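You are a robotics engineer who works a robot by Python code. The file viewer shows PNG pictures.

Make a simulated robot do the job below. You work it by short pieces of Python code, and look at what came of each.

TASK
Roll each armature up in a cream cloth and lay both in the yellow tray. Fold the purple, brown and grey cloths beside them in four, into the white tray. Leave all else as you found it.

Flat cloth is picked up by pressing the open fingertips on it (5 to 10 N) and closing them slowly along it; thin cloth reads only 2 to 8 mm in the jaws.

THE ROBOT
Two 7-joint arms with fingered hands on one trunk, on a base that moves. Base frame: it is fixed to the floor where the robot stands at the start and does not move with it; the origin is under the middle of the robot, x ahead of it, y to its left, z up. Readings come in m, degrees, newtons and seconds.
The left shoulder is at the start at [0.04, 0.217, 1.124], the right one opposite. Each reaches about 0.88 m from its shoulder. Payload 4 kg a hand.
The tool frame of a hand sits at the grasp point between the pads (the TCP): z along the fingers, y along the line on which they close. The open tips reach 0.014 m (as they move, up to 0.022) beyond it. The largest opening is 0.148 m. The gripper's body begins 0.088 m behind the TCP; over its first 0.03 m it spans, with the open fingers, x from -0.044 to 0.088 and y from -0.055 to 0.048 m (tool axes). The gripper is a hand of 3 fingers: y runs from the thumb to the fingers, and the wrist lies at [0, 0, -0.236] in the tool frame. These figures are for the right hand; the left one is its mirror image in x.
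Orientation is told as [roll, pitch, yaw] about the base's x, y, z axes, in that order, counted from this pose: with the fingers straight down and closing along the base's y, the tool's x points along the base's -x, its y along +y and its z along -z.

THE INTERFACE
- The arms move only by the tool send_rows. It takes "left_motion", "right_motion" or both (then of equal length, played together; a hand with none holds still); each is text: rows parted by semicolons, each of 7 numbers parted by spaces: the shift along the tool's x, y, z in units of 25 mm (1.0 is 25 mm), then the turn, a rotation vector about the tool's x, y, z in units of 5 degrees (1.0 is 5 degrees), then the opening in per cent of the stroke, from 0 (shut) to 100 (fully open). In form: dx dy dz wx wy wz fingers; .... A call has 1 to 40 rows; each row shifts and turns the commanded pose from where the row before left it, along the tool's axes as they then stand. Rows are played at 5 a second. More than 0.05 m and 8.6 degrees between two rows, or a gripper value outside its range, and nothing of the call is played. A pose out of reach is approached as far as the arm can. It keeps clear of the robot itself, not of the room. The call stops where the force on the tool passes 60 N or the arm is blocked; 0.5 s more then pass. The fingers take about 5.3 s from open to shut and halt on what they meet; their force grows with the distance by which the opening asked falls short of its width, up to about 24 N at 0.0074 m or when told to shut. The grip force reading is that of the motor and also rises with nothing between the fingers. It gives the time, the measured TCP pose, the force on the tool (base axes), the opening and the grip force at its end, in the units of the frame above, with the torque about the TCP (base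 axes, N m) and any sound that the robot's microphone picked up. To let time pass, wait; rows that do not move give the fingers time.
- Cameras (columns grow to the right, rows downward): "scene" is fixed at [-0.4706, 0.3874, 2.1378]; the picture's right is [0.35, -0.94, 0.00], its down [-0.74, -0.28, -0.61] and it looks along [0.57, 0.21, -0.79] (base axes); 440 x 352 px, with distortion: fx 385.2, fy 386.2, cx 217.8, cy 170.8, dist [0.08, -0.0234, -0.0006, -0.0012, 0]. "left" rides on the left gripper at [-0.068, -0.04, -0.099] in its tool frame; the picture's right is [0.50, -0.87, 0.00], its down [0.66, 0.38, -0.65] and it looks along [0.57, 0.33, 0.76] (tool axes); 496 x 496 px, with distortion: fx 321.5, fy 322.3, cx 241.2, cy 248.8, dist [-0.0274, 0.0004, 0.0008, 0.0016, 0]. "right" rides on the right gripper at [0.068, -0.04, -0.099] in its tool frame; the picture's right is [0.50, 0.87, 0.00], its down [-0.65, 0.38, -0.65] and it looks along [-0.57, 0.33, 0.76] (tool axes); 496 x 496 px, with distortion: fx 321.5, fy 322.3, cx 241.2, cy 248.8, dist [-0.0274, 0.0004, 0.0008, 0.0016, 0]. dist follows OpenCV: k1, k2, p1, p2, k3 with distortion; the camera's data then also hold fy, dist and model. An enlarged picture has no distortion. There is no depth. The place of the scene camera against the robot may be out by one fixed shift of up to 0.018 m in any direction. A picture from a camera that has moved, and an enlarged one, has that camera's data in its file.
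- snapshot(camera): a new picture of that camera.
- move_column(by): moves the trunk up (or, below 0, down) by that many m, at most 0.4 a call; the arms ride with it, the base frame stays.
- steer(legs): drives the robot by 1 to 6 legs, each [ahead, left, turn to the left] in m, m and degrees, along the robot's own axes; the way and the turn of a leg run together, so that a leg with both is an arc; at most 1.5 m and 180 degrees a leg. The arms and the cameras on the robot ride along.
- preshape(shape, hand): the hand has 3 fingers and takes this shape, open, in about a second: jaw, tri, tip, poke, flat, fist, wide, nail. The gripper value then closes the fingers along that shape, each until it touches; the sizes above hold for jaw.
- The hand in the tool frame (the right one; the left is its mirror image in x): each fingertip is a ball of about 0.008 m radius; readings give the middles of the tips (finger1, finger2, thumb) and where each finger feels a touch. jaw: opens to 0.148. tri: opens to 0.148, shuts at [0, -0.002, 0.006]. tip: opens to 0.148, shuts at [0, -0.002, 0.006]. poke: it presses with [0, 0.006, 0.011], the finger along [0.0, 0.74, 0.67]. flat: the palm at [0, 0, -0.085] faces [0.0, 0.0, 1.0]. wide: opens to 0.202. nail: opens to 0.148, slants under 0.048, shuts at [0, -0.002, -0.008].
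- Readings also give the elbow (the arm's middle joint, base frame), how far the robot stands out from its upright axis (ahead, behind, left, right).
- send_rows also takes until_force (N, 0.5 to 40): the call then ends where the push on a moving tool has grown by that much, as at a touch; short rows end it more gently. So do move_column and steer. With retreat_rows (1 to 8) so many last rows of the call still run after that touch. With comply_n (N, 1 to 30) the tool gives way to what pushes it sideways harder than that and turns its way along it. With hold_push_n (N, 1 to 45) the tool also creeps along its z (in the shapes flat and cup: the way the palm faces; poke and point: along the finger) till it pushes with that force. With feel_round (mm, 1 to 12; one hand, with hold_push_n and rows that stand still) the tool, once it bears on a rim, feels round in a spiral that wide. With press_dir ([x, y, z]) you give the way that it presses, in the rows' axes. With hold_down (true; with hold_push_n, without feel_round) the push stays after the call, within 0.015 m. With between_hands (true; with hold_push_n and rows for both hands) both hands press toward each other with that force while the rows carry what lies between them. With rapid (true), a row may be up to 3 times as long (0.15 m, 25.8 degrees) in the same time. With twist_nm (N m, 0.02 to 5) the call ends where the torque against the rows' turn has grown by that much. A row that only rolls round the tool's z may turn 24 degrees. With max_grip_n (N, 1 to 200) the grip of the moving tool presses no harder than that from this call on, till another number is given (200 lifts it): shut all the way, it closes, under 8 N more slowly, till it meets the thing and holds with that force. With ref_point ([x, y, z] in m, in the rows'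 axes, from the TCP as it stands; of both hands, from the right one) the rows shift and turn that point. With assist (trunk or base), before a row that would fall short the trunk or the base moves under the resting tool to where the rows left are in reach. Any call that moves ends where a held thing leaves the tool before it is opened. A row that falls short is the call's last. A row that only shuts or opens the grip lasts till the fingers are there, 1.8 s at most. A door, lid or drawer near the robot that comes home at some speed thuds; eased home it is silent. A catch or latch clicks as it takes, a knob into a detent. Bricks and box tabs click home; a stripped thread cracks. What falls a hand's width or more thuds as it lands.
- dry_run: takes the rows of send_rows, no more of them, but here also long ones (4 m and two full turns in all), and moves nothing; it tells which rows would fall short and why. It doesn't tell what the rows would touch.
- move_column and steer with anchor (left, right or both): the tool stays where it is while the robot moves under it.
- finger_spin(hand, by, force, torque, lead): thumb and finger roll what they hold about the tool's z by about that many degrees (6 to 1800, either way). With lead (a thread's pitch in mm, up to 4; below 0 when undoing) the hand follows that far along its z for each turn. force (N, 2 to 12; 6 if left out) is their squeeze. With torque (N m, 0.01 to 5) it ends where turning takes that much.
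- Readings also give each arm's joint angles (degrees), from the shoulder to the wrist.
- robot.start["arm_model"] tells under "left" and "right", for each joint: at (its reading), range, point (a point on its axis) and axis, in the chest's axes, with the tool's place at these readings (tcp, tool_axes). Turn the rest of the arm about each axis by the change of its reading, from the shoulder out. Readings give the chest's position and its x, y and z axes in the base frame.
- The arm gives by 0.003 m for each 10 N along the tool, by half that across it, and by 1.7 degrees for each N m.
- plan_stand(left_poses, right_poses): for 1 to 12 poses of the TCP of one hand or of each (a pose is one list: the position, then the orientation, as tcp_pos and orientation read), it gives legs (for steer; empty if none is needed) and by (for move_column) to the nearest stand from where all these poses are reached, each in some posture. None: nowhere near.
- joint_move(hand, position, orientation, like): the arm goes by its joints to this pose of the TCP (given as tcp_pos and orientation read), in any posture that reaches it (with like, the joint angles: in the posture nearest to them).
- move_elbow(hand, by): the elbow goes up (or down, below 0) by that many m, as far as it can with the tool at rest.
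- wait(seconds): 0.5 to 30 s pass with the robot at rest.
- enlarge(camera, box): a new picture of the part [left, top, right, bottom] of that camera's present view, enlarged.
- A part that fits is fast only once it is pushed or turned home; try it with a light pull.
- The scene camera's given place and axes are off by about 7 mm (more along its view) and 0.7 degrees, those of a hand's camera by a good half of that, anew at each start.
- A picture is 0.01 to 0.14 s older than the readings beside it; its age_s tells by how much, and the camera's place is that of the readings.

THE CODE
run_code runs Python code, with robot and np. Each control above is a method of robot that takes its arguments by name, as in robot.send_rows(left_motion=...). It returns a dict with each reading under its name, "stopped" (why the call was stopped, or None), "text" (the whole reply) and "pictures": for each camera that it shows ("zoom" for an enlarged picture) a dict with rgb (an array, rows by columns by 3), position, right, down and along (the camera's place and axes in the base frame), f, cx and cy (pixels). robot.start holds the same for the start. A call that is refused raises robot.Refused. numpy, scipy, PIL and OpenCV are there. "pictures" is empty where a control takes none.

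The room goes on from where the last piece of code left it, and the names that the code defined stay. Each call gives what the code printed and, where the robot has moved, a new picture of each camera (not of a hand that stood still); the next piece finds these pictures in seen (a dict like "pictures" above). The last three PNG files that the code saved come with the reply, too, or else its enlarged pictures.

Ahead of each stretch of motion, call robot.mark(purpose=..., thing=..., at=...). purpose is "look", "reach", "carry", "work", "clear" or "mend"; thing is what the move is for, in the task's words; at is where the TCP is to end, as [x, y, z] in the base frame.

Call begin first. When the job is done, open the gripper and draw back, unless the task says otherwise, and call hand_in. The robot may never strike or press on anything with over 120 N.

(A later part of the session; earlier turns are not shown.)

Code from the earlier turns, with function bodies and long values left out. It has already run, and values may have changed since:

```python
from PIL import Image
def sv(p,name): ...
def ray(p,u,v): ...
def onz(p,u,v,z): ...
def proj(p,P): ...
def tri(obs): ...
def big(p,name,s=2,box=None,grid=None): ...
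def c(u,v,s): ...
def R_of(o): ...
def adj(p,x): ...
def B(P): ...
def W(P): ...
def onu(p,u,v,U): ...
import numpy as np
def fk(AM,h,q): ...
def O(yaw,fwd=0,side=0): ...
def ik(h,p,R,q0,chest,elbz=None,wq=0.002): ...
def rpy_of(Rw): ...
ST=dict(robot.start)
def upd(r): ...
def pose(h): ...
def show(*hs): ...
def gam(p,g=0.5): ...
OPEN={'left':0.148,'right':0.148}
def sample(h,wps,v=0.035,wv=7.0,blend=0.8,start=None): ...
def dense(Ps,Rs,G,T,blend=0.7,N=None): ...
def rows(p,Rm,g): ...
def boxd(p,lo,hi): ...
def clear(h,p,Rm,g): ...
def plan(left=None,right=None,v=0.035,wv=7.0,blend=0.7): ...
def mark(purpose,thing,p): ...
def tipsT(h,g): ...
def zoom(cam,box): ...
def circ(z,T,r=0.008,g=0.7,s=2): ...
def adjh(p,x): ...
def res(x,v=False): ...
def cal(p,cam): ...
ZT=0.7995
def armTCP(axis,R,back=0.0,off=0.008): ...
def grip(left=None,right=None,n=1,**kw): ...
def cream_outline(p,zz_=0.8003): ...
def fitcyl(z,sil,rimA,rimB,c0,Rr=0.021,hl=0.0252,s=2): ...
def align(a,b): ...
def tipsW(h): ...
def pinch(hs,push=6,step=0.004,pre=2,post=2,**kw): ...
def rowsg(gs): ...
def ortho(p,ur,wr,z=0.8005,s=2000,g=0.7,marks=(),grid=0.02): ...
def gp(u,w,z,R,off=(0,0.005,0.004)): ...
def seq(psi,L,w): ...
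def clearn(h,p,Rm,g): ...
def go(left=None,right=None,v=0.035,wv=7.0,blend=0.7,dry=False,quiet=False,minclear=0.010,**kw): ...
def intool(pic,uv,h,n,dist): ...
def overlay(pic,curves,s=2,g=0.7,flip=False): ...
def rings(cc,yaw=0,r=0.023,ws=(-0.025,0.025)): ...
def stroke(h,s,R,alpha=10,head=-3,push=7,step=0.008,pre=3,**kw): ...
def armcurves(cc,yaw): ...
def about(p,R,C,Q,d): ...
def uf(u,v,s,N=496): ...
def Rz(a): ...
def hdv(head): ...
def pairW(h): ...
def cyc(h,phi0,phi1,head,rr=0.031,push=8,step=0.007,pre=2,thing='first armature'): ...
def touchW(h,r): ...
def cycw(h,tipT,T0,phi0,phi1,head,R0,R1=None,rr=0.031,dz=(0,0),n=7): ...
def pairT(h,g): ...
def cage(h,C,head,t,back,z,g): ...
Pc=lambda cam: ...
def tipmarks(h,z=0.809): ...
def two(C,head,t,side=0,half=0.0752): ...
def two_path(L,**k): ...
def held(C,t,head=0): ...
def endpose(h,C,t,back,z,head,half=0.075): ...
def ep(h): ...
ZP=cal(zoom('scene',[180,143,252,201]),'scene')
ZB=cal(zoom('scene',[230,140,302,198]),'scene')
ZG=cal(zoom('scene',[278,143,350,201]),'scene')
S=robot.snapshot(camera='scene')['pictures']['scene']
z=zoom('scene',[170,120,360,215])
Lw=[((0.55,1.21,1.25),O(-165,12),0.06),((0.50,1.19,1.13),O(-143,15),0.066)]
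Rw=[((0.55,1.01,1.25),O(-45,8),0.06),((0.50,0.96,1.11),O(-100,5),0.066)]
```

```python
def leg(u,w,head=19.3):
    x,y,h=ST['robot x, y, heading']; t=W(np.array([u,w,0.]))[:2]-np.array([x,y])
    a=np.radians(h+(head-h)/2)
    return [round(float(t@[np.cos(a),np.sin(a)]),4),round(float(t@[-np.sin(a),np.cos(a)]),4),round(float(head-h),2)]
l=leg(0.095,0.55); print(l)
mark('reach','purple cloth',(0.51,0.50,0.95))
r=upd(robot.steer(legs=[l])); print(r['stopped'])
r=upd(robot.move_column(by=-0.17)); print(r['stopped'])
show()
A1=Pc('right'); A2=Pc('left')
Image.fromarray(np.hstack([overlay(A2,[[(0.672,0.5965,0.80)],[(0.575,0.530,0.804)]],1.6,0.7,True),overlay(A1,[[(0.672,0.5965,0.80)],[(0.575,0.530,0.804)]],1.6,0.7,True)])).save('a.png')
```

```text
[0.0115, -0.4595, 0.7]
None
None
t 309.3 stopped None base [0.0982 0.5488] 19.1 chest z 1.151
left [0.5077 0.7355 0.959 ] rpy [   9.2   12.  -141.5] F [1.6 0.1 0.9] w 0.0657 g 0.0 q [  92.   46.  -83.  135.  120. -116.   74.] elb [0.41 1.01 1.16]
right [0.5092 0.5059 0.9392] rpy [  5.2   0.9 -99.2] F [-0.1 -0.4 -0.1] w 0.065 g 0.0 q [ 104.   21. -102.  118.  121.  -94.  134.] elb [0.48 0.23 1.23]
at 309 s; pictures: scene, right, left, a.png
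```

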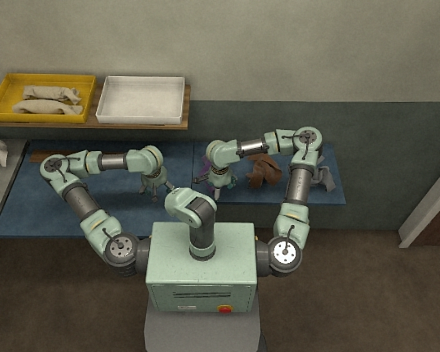

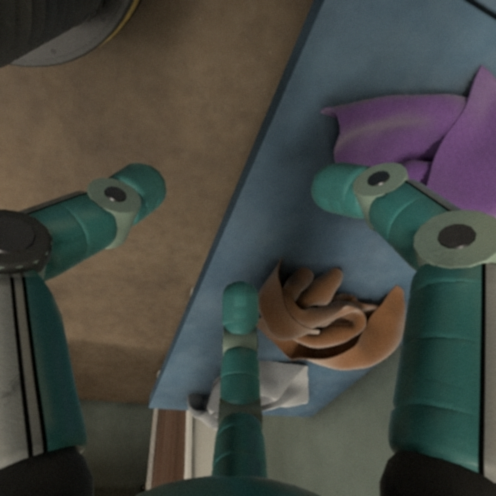

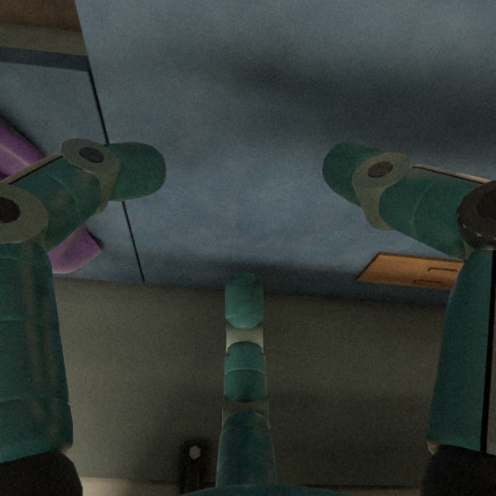

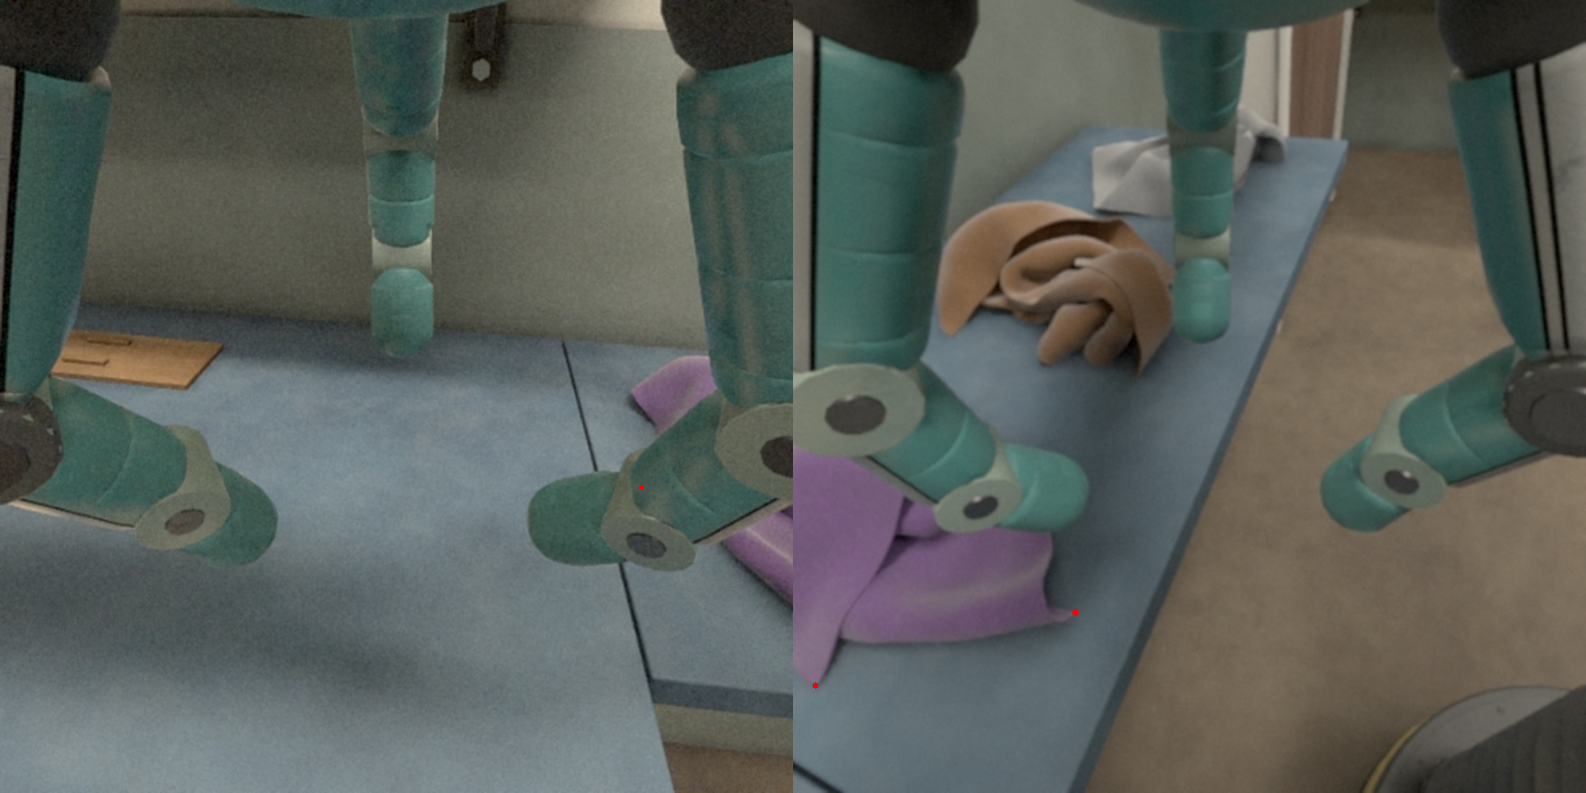

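```python
Z1=cal(zoom('right',[296,40,496,240]),'right')
o1=ortho(A1,(0.55,0.72),(0.45,0.62),z=0.804,s=4000)
o2=ortho(ZP,(0.55,0.72),(0.45,0.62),z=0.804,s=4000)
Image.fromarray(np.hstack([o1,o2])).save('o.png')
Image.fromarray(overlay(Z1,[],2,0.7,True)).save('z.png')
print(B(A1['position']),B(ZP['position']))
```

```text
[0.4741 0.5827 1.0351] [-0.3253  0.5141  2.1398]
at 309 s; pictures: o.png, z.png
```

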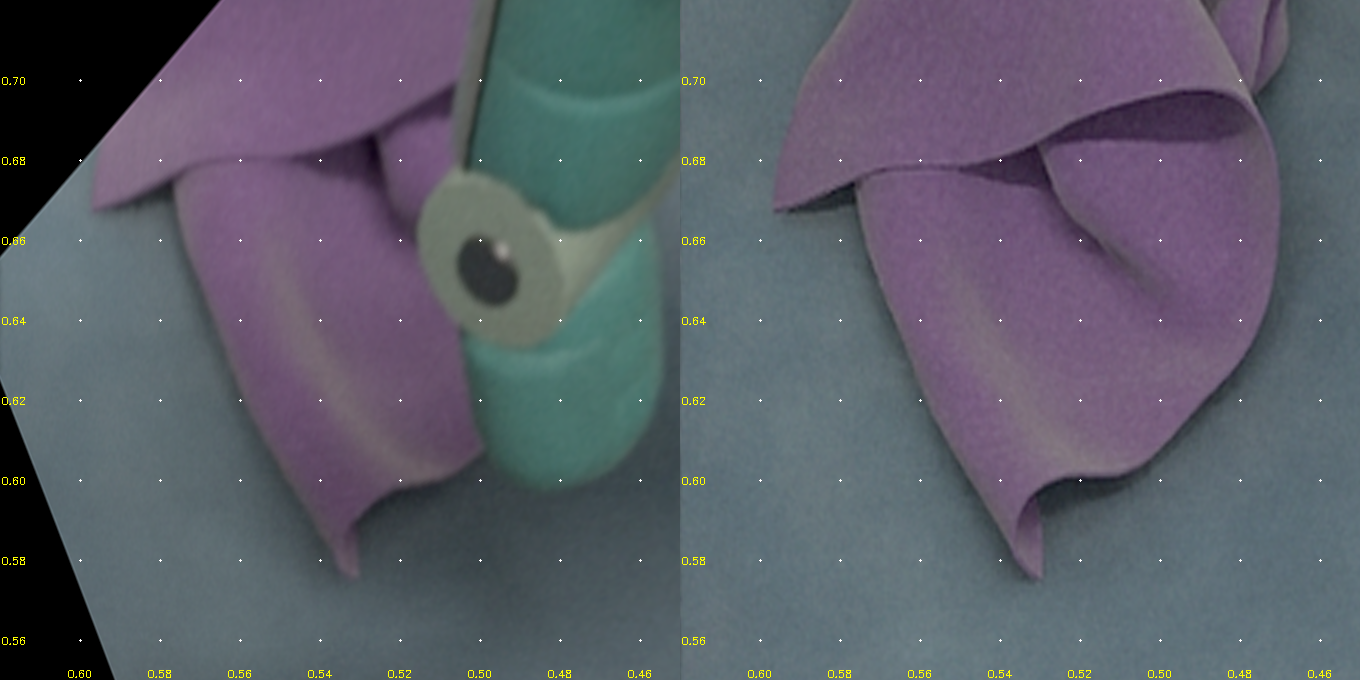

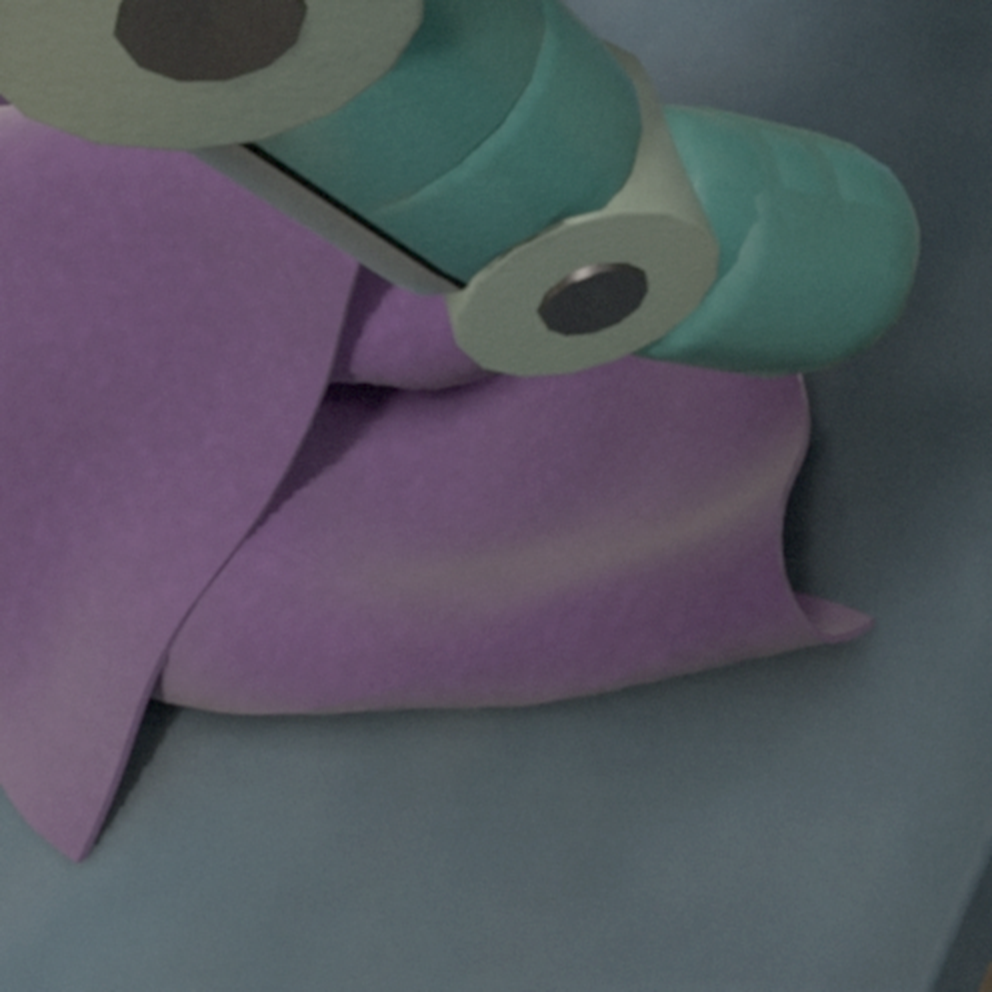

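```python
def pinch(h,g,push=8):
    r=upd(robot.send_rows(**{h+'_motion':rowsg([g]*2+[0]*2)},hold_push_n=push)); OPEN[h]=0
    if r['stopped']: print('STOPPED',r['stopped'])
    return r
p2=np.array([0.592,0.535,ZT+0.015])
mark('reach','purple cloth',p2)
r=go(right=[(p2+[-0.004,0,0.05],O(-80),0.042),(p2,O(-80),0.042,4)])
A=Pc('right'); show('right'); print(tipsW('right'))
Image.fromarray(overlay(A,[],1.6,0.7,True)).save('a.png')
```

```text
right 10 rows shelf 0.053 body-table 0.075 tips-table 0.001
t 311.8 stopped None base [0.0982 0.5488] 19.1 chest z 1.1526
right [0.5923 0.5353 0.8152] rpy [  0.2  -0.3 -80.1] F [-0.5 -0.7  4.1] w 0.0433 g 0.0 q [ 83.  13. -99.  89. 112. -95.  95.] elb [0.49 0.28 1.11]
[[0.6032 0.5633 0.8093]
 [0.61   0.5139 0.81  ]
 [0.5633 0.5302 0.8089]]
at 312 s; pictures: scene, right, a.png
```

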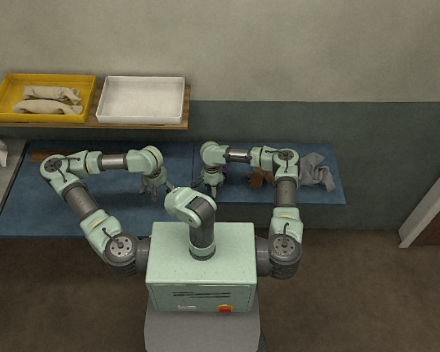

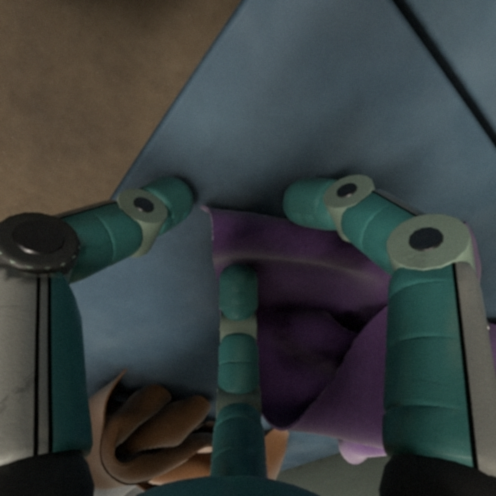

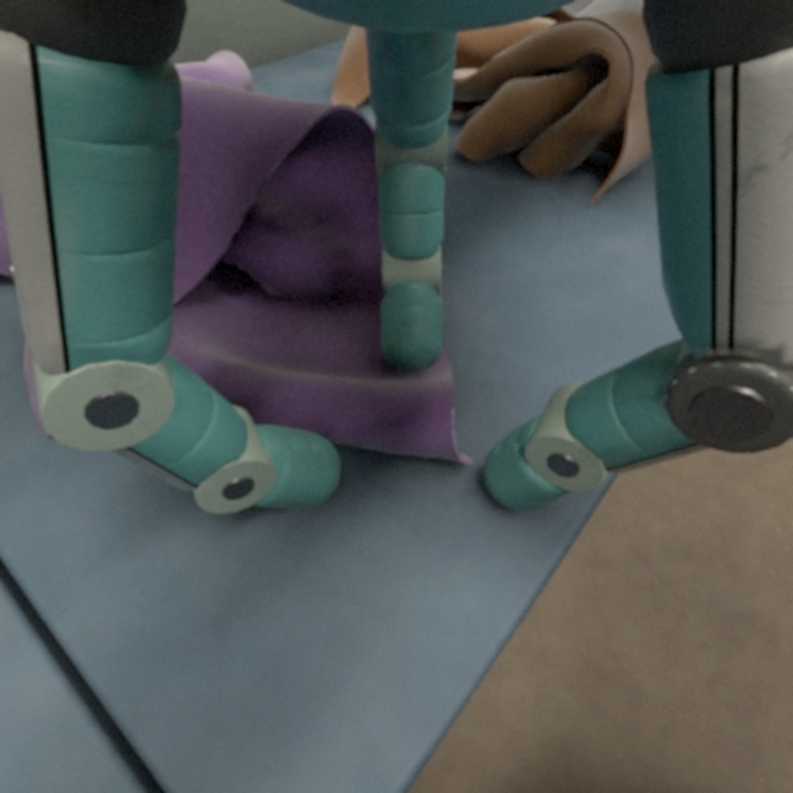

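```python
mark('work','purple cloth',p2)
r=pinch('right',0.042); show('right'); print(touchW('right',r))
A=Pc('right')
Image.fromarray(overlay(A,[],1.6,0.7,True)).save('a.png')
```

```text
t 315.2 stopped None base [0.0982 0.5488] 19.1 chest z 1.1525
right [0.592  0.5373 0.8156] rpy [  0.1   0.1 -80. ] F [-1.8  2.1  6.4] w 0.0 g 24.1 q [ 83.  13. -99.  89. 112. -95.  95.] elb [0.49 0.28 1.11]
[None, None, None]
at 315 s; pictures: scene, right, a.png
```

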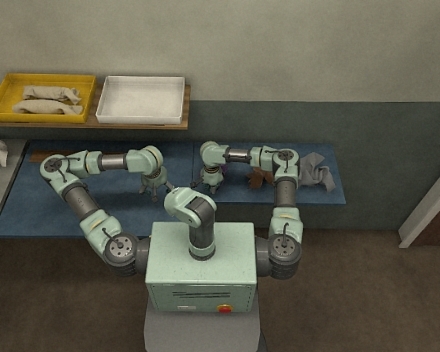

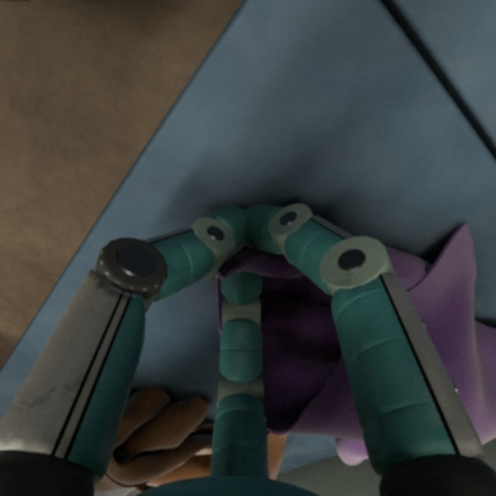

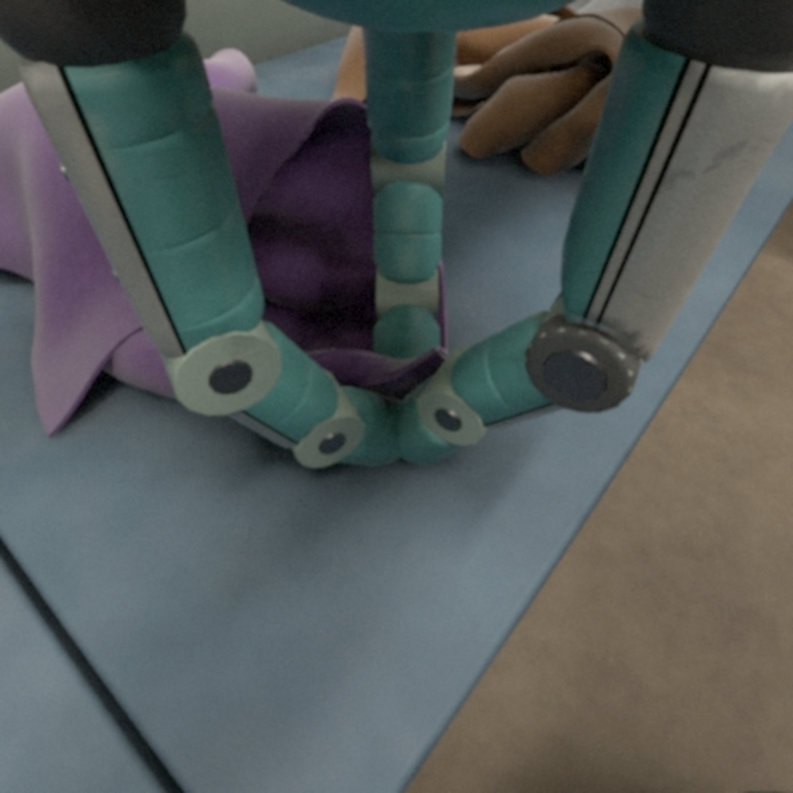

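```python
print(r['text'][:1500]); print(ST['right_fingertips'])
Z=zoom('right',[180,180,320,320]); Image.fromarray(gam(Z,0.55)['rgb'][::-1,::-1]).resize((900,900),Image.LANCZOS).save('z.png')
```

```text
t: 315.2
left_tcp_pos: [0.2359, 0.8623, 0.9581]
left_orientation: [9.2, 12.0, -122.2]
left_wrist_force: [0.7, 0.3, 1.0]
left_mean force: [0.87, 0.27, 0.89]
left_ft_torque: [-0.06, 0.19, 0.01]
left_grip_width: 0.0657
left_gripper_force: 0.0
left_shape: jaw
left_fingertips: [[-0.0349, 0.0206, 0.0056], [0.0348, 0.0196, 0.0054], [0.0006, -0.0405, 0.006]]
left_joint angles: [91.2, 46.5, -83.5, 135.4, 119.2, -115.9, 74.2]
left_elbow: [0.051, 1.088, 1.163]
right_tcp_pos: [0.3811, 0.7028, 0.8156]
right_orientation: [0.1, 0.1, -60.7]
right_wrist_force: [-2.4, 1.4, 6.4]
right_mean force: [-0.84, -0.92, 7.8]
right_ft_torque: [0.14, -0.03, 0.01]
right_grip_width: 0.0
right_gripper_force: 24.1
right_shape: jaw
right_fingertips: [[0.0056, 0.0057, 0.0061], [-0.0118, 0.0079, 0.0027], [0.0, -0.0019, 0.006]]
right_joint angles: [83.3, 13.2, -98.6, 88.6, 112.2, -95.2, 95.1]
right_elbow: [0.375, 0.425, 1.107]
right joints allow a turn about the tool's z of: [100.0, -280.0]
trunk travel left (down, up): [-0.324, 0.182]
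robot x, y, heading: [-0.0887, 0.5504, 19.1]
stands out: [0.55, 0.28, 0.53, 0.34]
chest position: [-0.0881, 0.5524, 1.1525]
chest axes: [[0.9438, 0.3304, -0.0038], [-0.3304, 0.9438, -0.0013], [0.0032, 0.0025, 1.0]]
stops so far: 1
[[0.0056, 0.0057, 0.0061], [-0.0118, 0.0079, 0.0027], [0.0, -0.0019, 0.006]]
at 315 s; pictures: z.png
```

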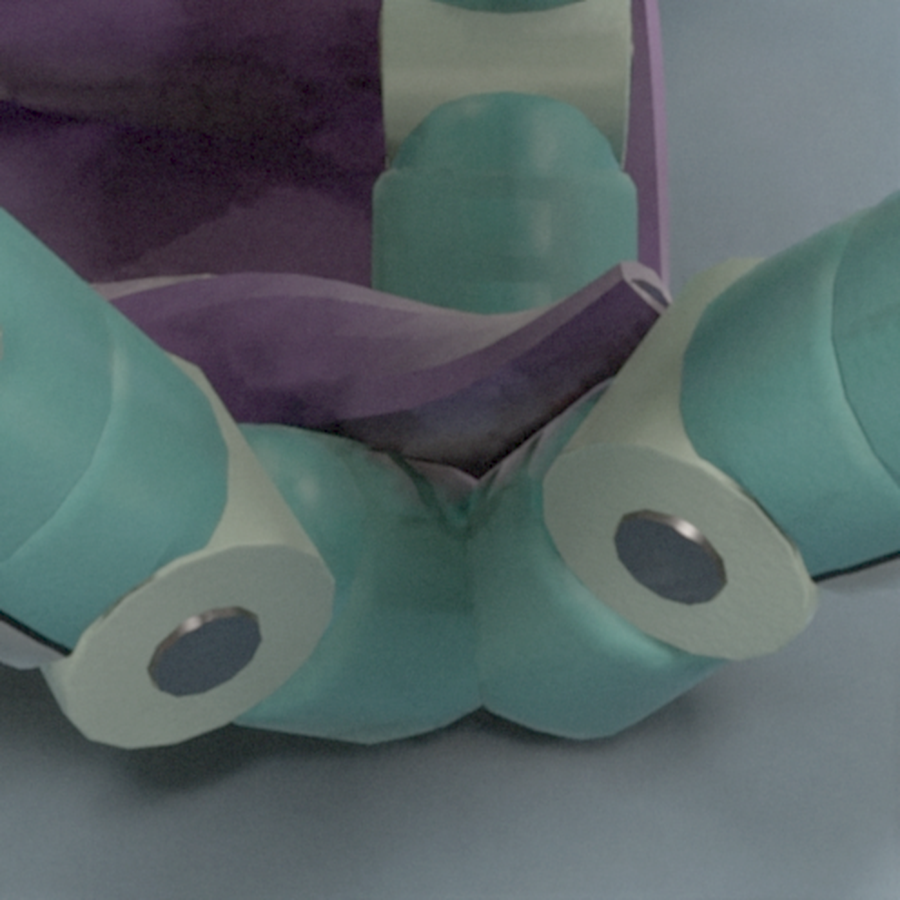

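```python
pr=np.array([0.575,0.465,0.865])
p1=np.array([0.688,0.574,ZT+0.015])
mark('carry','purple cloth',pr)
r=go(right=[((0.590,0.530,0.835),O(-78),0),(pr,O(-40,0,6),0)],left=[((0.53,0.72,0.93),O(-143,15),0.06),((0.60,0.66,0.87),O(-143,18),0.05)],v=0.025)
show(); print(ST['right_fingertips'])
A1=Pc('right'); A2=Pc('left')
Image.fromarray(np.hstack([overlay(A2,[[(0.672,0.5965,0.80)]],1.6,0.7,True),overlay(A1,[[(0.672,0.5965,0.80)]],1.6,0.7,True)])).save('a.png')
```

```text
left 10 rows shelf 0.065 body-table 0.125 tips-table 0.051
right 10 rows shelf 0.065 body-table 0.076 tips-table 0.002
t 318.6 stopped None base [0.0982 0.5488] 19.1 chest z 1.1529
left [0.5999 0.6603 0.8695] rpy [  10.7   14.3 -141.6] F [ 0.9 -0.   0.6] w 0.0485 g 0.1 q [  76.   31.  -83.  114.   98. -113.   65.] elb [0.45 0.93 1.08]
right [0.5762 0.4634 0.8623] rpy [  4.4   3.7 -40. ] F [ 0.2  0.  -0.9] w 0.0 g 24.2 q [ 83.  29. -90. 103. 115. -99.  54.] elb [0.47 0.18 1.11]
[[0.0037, 0.0061, 0.0066], [-0.0118, 0.0079, 0.0027], [0.0, -0.0019, 0.006]]
at 319 s; pictures: scene, right, left, a.png
```

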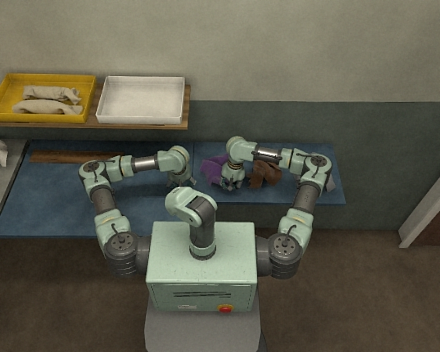

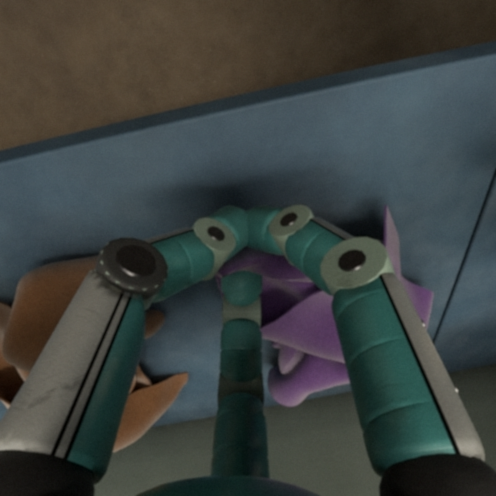

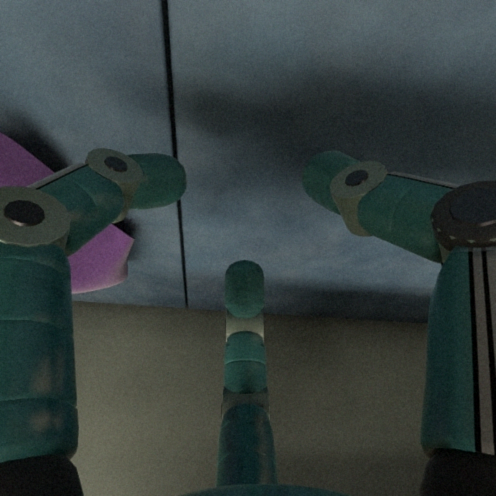

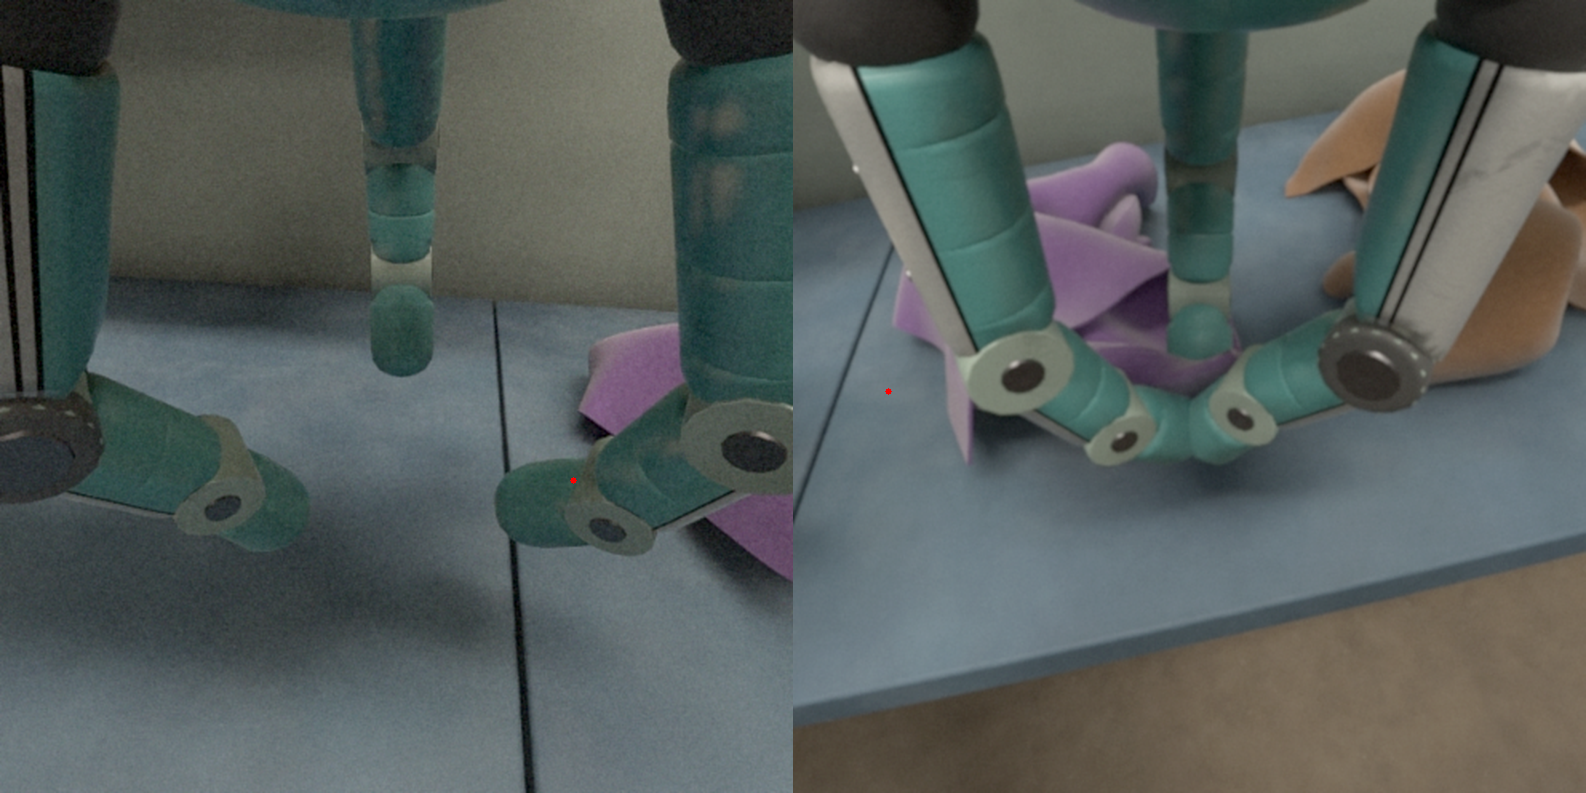

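```python
ZS=cal(zoom('scene',[180,143,252,201]),'scene')
Image.fromarray(np.hstack([overlay(ZS,[],2,0.6)[:700],overlay(A2,[],1.6,0.6,True)[:700]])).save('z.png')
o1=ortho(A1,(0.56,0.76),(0.45,0.62),z=0.804,s=3000,g=0.6)
o2=ortho(ZS,(0.56,0.76),(0.45,0.62),z=0.804,s=3000,g=0.6)
o3=ortho(A2,(0.56,0.76),(0.45,0.62),z=0.804,s=3000,g=0.6)
Image.fromarray(np.hstack([o1,o2,o3])).save('o.png')
```

```text
at 319 s; pictures: z.png, o.png
```

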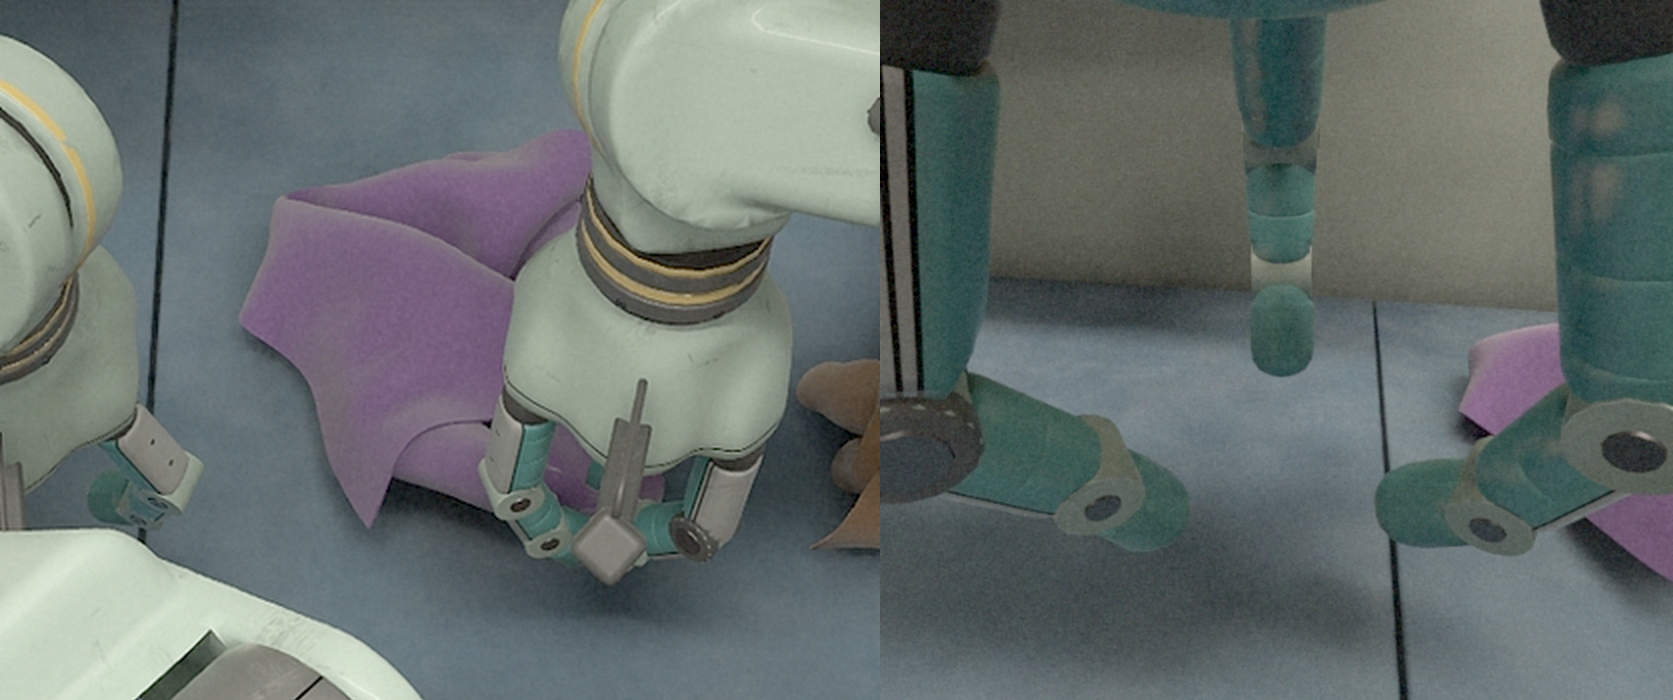

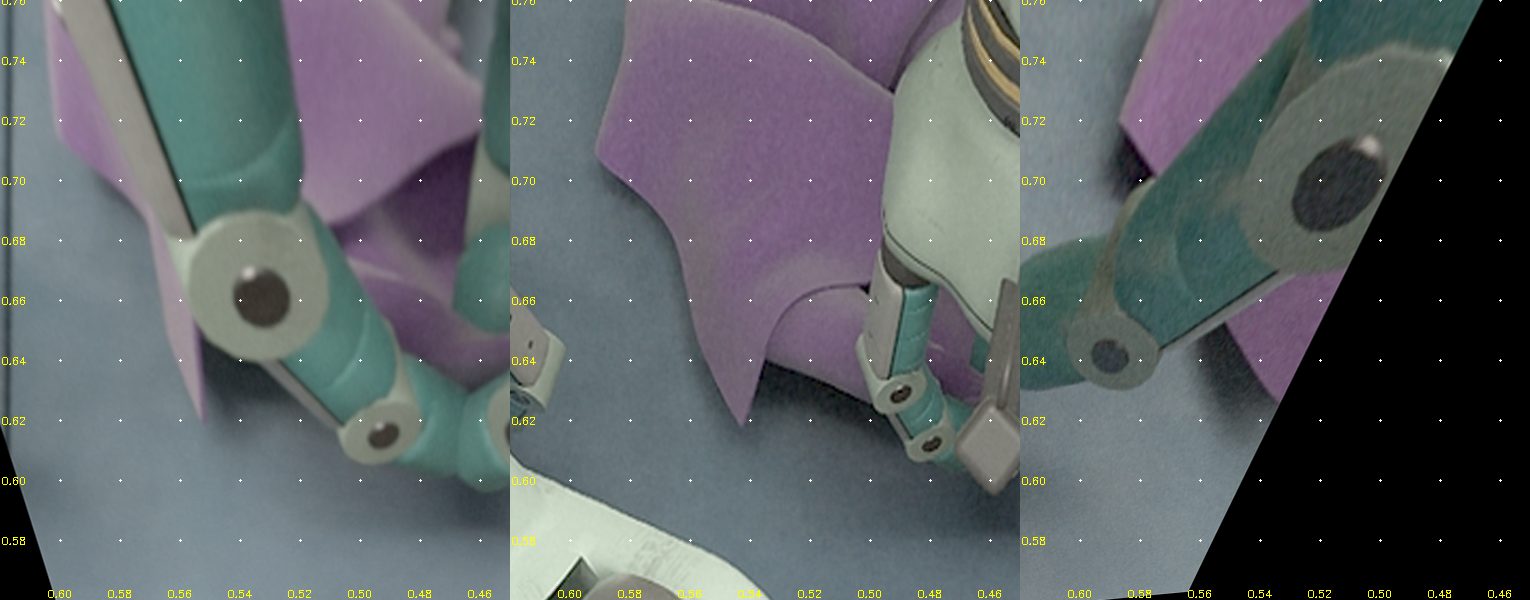

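```python
def rayB(pic,pt):
    o=B(pic['position']); d=np.array(pt)-o; return o,d/np.linalg.norm(d)
def triB(*rs):
    A_=sum(np.eye(3)-np.outer(d,d) for o,d in rs); b=sum((np.eye(3)-np.outer(d,d))@o for o,d in rs)
    x=np.linalg.solve(A_,b); return x,[round(float(np.linalg.norm((np.eye(3)-np.outer(d,d))@(x-o))),4) for o,d in rs]
print('P1',triB(rayB(A1,(0.6195,0.5525,0.804)),rayB(ZS,(0.618,0.543,0.804))))
print('left pt',triB(rayB(A1,(0.714,0.60,0.804)),rayB(ZS,(0.709,0.591,0.804)),rayB(A2,(0.719,0.586,0.804))))
ZR=cal(zoom('right',[340,180,460,340]),'right')
ZL=cal(zoom('left',[0,100,200,300]),'left')
Image.fromarray(np.hstack([overlay(ZR,[],1.6,0.6,True),overlay(ZL,[],1.6,0.6,True)])).save('z.png')
print(B(A1['position']),B(A2['position']))
```

```text
P1 (array([0.6048, 0.5426, 0.8228]), [0.0001, 0.0001])
left pt (array([0.7002, 0.5911, 0.815 ]), [0.0008, 0.0007, 0.0007])
[0.4973 0.4693 0.9621] [0.5039 0.6502 0.938 ]
at 319 s; pictures: z.png
```

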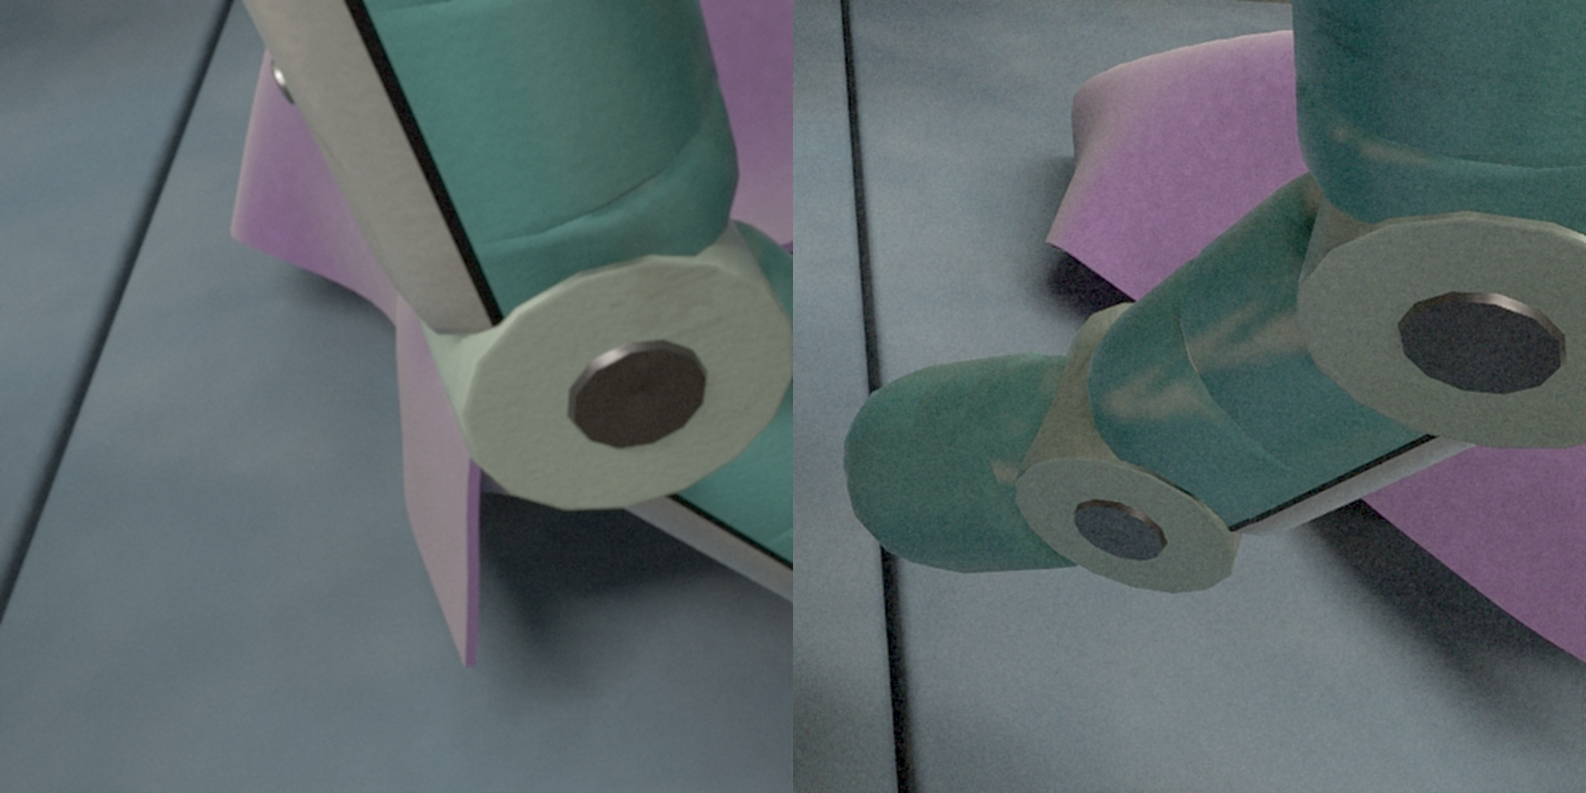

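```python
Rw=[((0.585,0.48,0.97),O(-15,10),0),((0.57,0.48,1.21),O(30,25),0)]
Lw=[((0.55,0.68,0.91),O(-145,18,-10),0.045),((0.52,0.69,1.0),O(-145,15,-30),0.045)]
D=go(left=Lw,right=Rw,dry=True,v=0.03)
mark('carry','purple cloth',(0.57,0.48,1.21))
r=go(left=Lw,right=Rw,v=0.03)
show(); print(ST['right_fingertips'])
A1=Pc('right'); A2=Pc('left'); ZS=cal(zoom('scene',[170,100,290,196]),'scene')
Image.fromarray(np.hstack([overlay(A2,[],1.6,0.7,True),overlay(A1,[],1.6,0.7,True)])).save('a.png')
Image.fromarray(overlay(ZS,[],2.5,0.7)).save('z.png')
```

```text
left 15 rows shelf 0.064 body-table 0.124 tips-table 0.050
right 15 rows shelf 0.108 body-table 0.122 tips-table 0.048
every row is in reach
left fingertips at the last pose, as now bent (base frame): [[0.261, 0.791, 1.007], [0.292, 0.839, 1.001], [0.24, 0.835, 0.977]]
right fingertips at the last pose, as now bent (base frame): [[0.375, 0.642, 1.201], [0.382, 0.655, 1.21], [0.383, 0.64, 1.204]]
left 15 rows shelf 0.064 body-table 0.124 tips-table 0.050
right 15 rows shelf 0.108 body-table 0.122 tips-table 0.048
t 322.8 stopped None base [0.0982 0.5488] 19.1 chest z 1.1525
left [0.5195 0.6906 0.9999] rpy [  33.2   -5.9 -142.6] F [ 0.9 -0.3  1.8] w 0.0448 g 0.0 q [ 75.  56. -60. 133. 114. -90.  51.] elb [0.36 1.05 1.11]
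right [0.5694 0.48   1.2101] rpy [-13.2 -21.3  32.5] F [ 0.  -0.9 -1.6] w 0.0 g 23.5 q [ 120.   23.  -77.  103.  145. -130.    9.] elb [0.43 0.22 1.34]
[[0.0037, 0.0061, 0.0066], [-0.0118, 0.0079, 0.0027], [0.0, -0.0019, 0.006]]
at 323 s; pictures: scene, right, left, a.png, z.png
```

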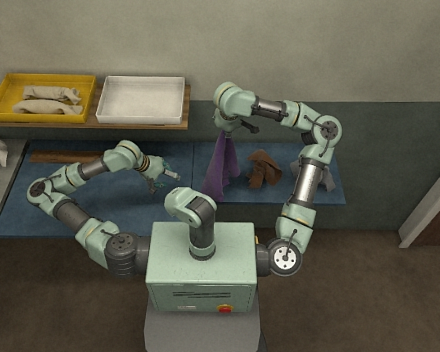

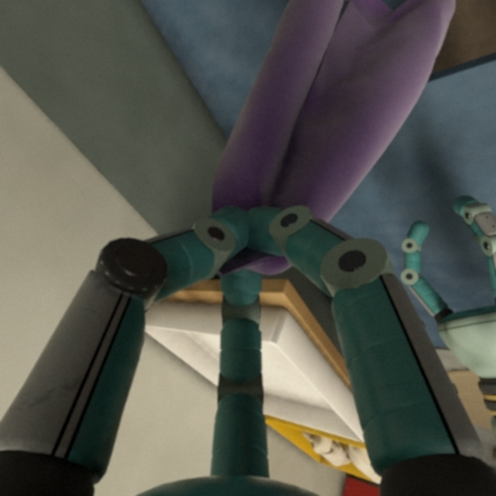

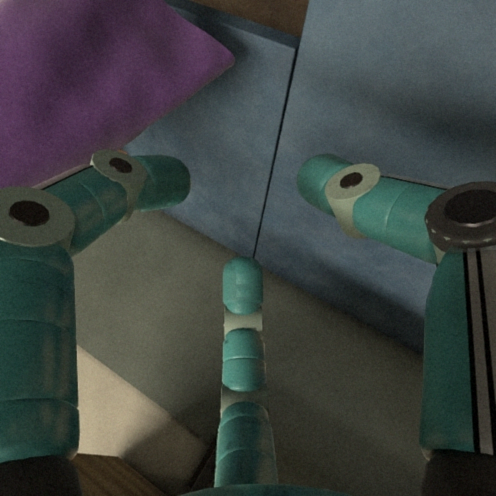

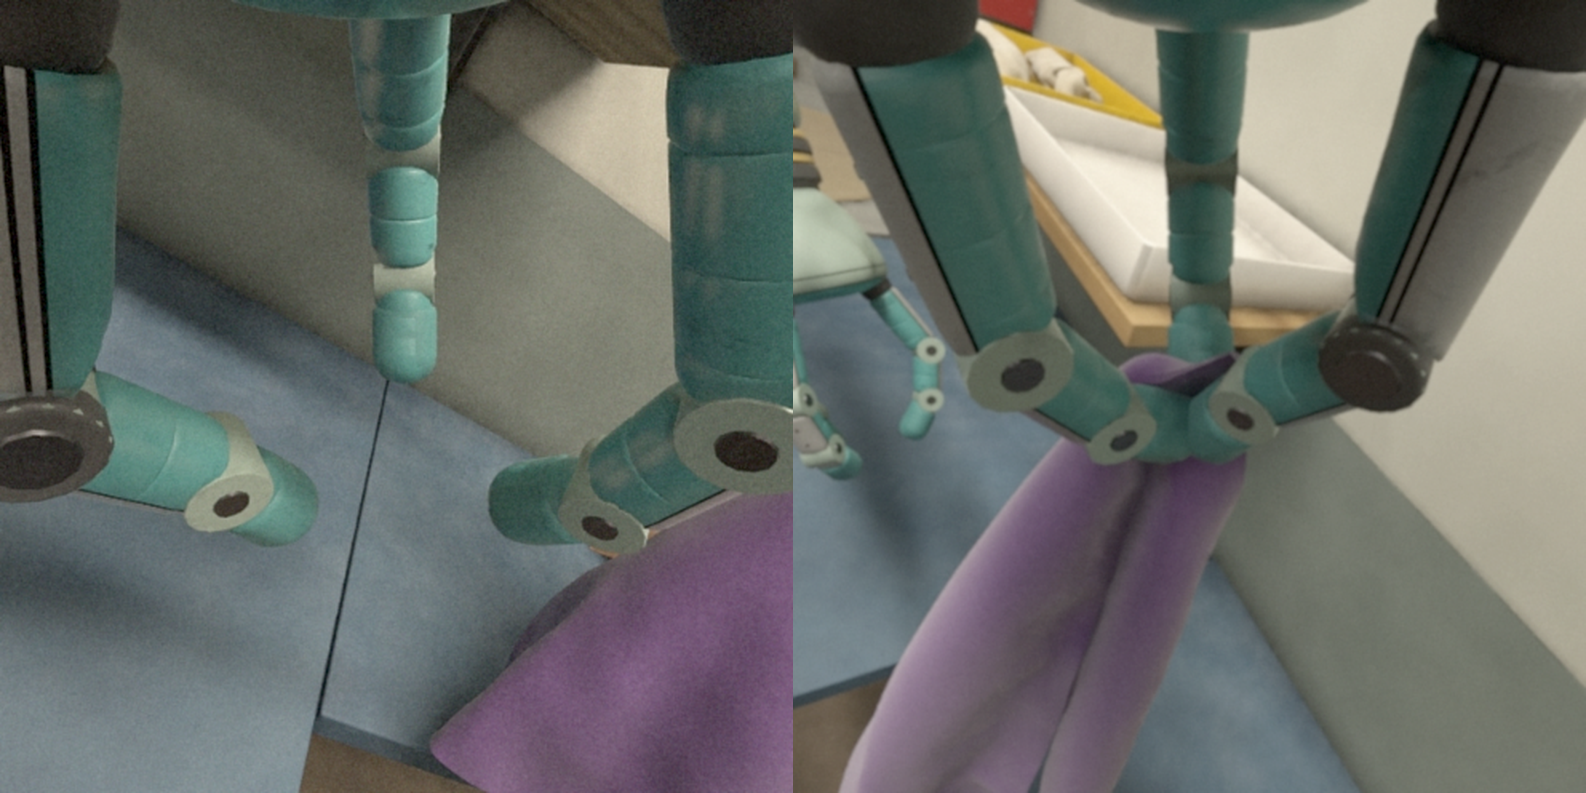

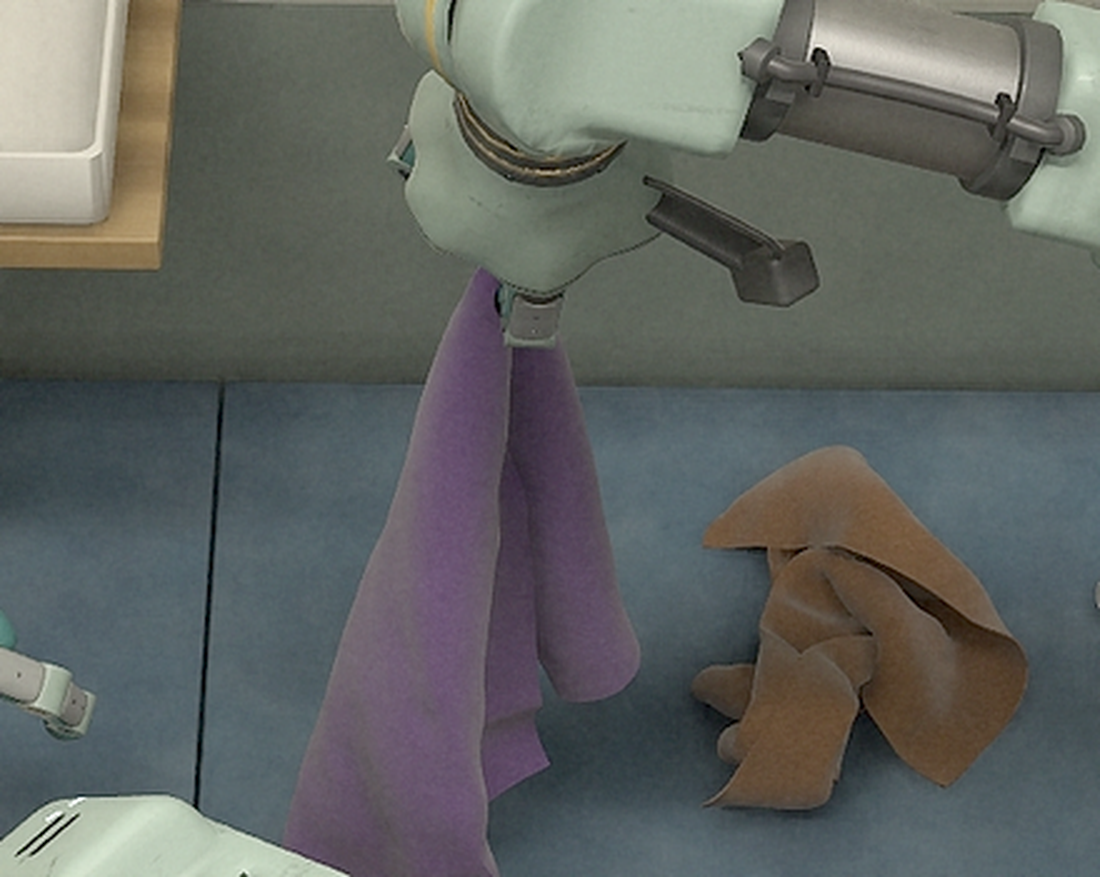

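```python
ZS2=cal(zoom('scene',[180,160,252,218]),'scene')
ZL=cal(zoom('left',[70,0,270,200]),'left')
ZR=cal(zoom('right',[296,0,496,200]),'right')
Image.fromarray(np.hstack([overlay(ZL,[],1.6,0.6,True),overlay(ZR,[],1.6,0.6,True)])).save('a.png')
# epipolar line of the left camera's corner in the scene picture
def pray(pic,uv):
    o=B(pic['position']); x=B(onz(pic,np.array(uv,float),0.0)) if False else None
    return o
```

```text
at 326 s; pictures: a.png
```

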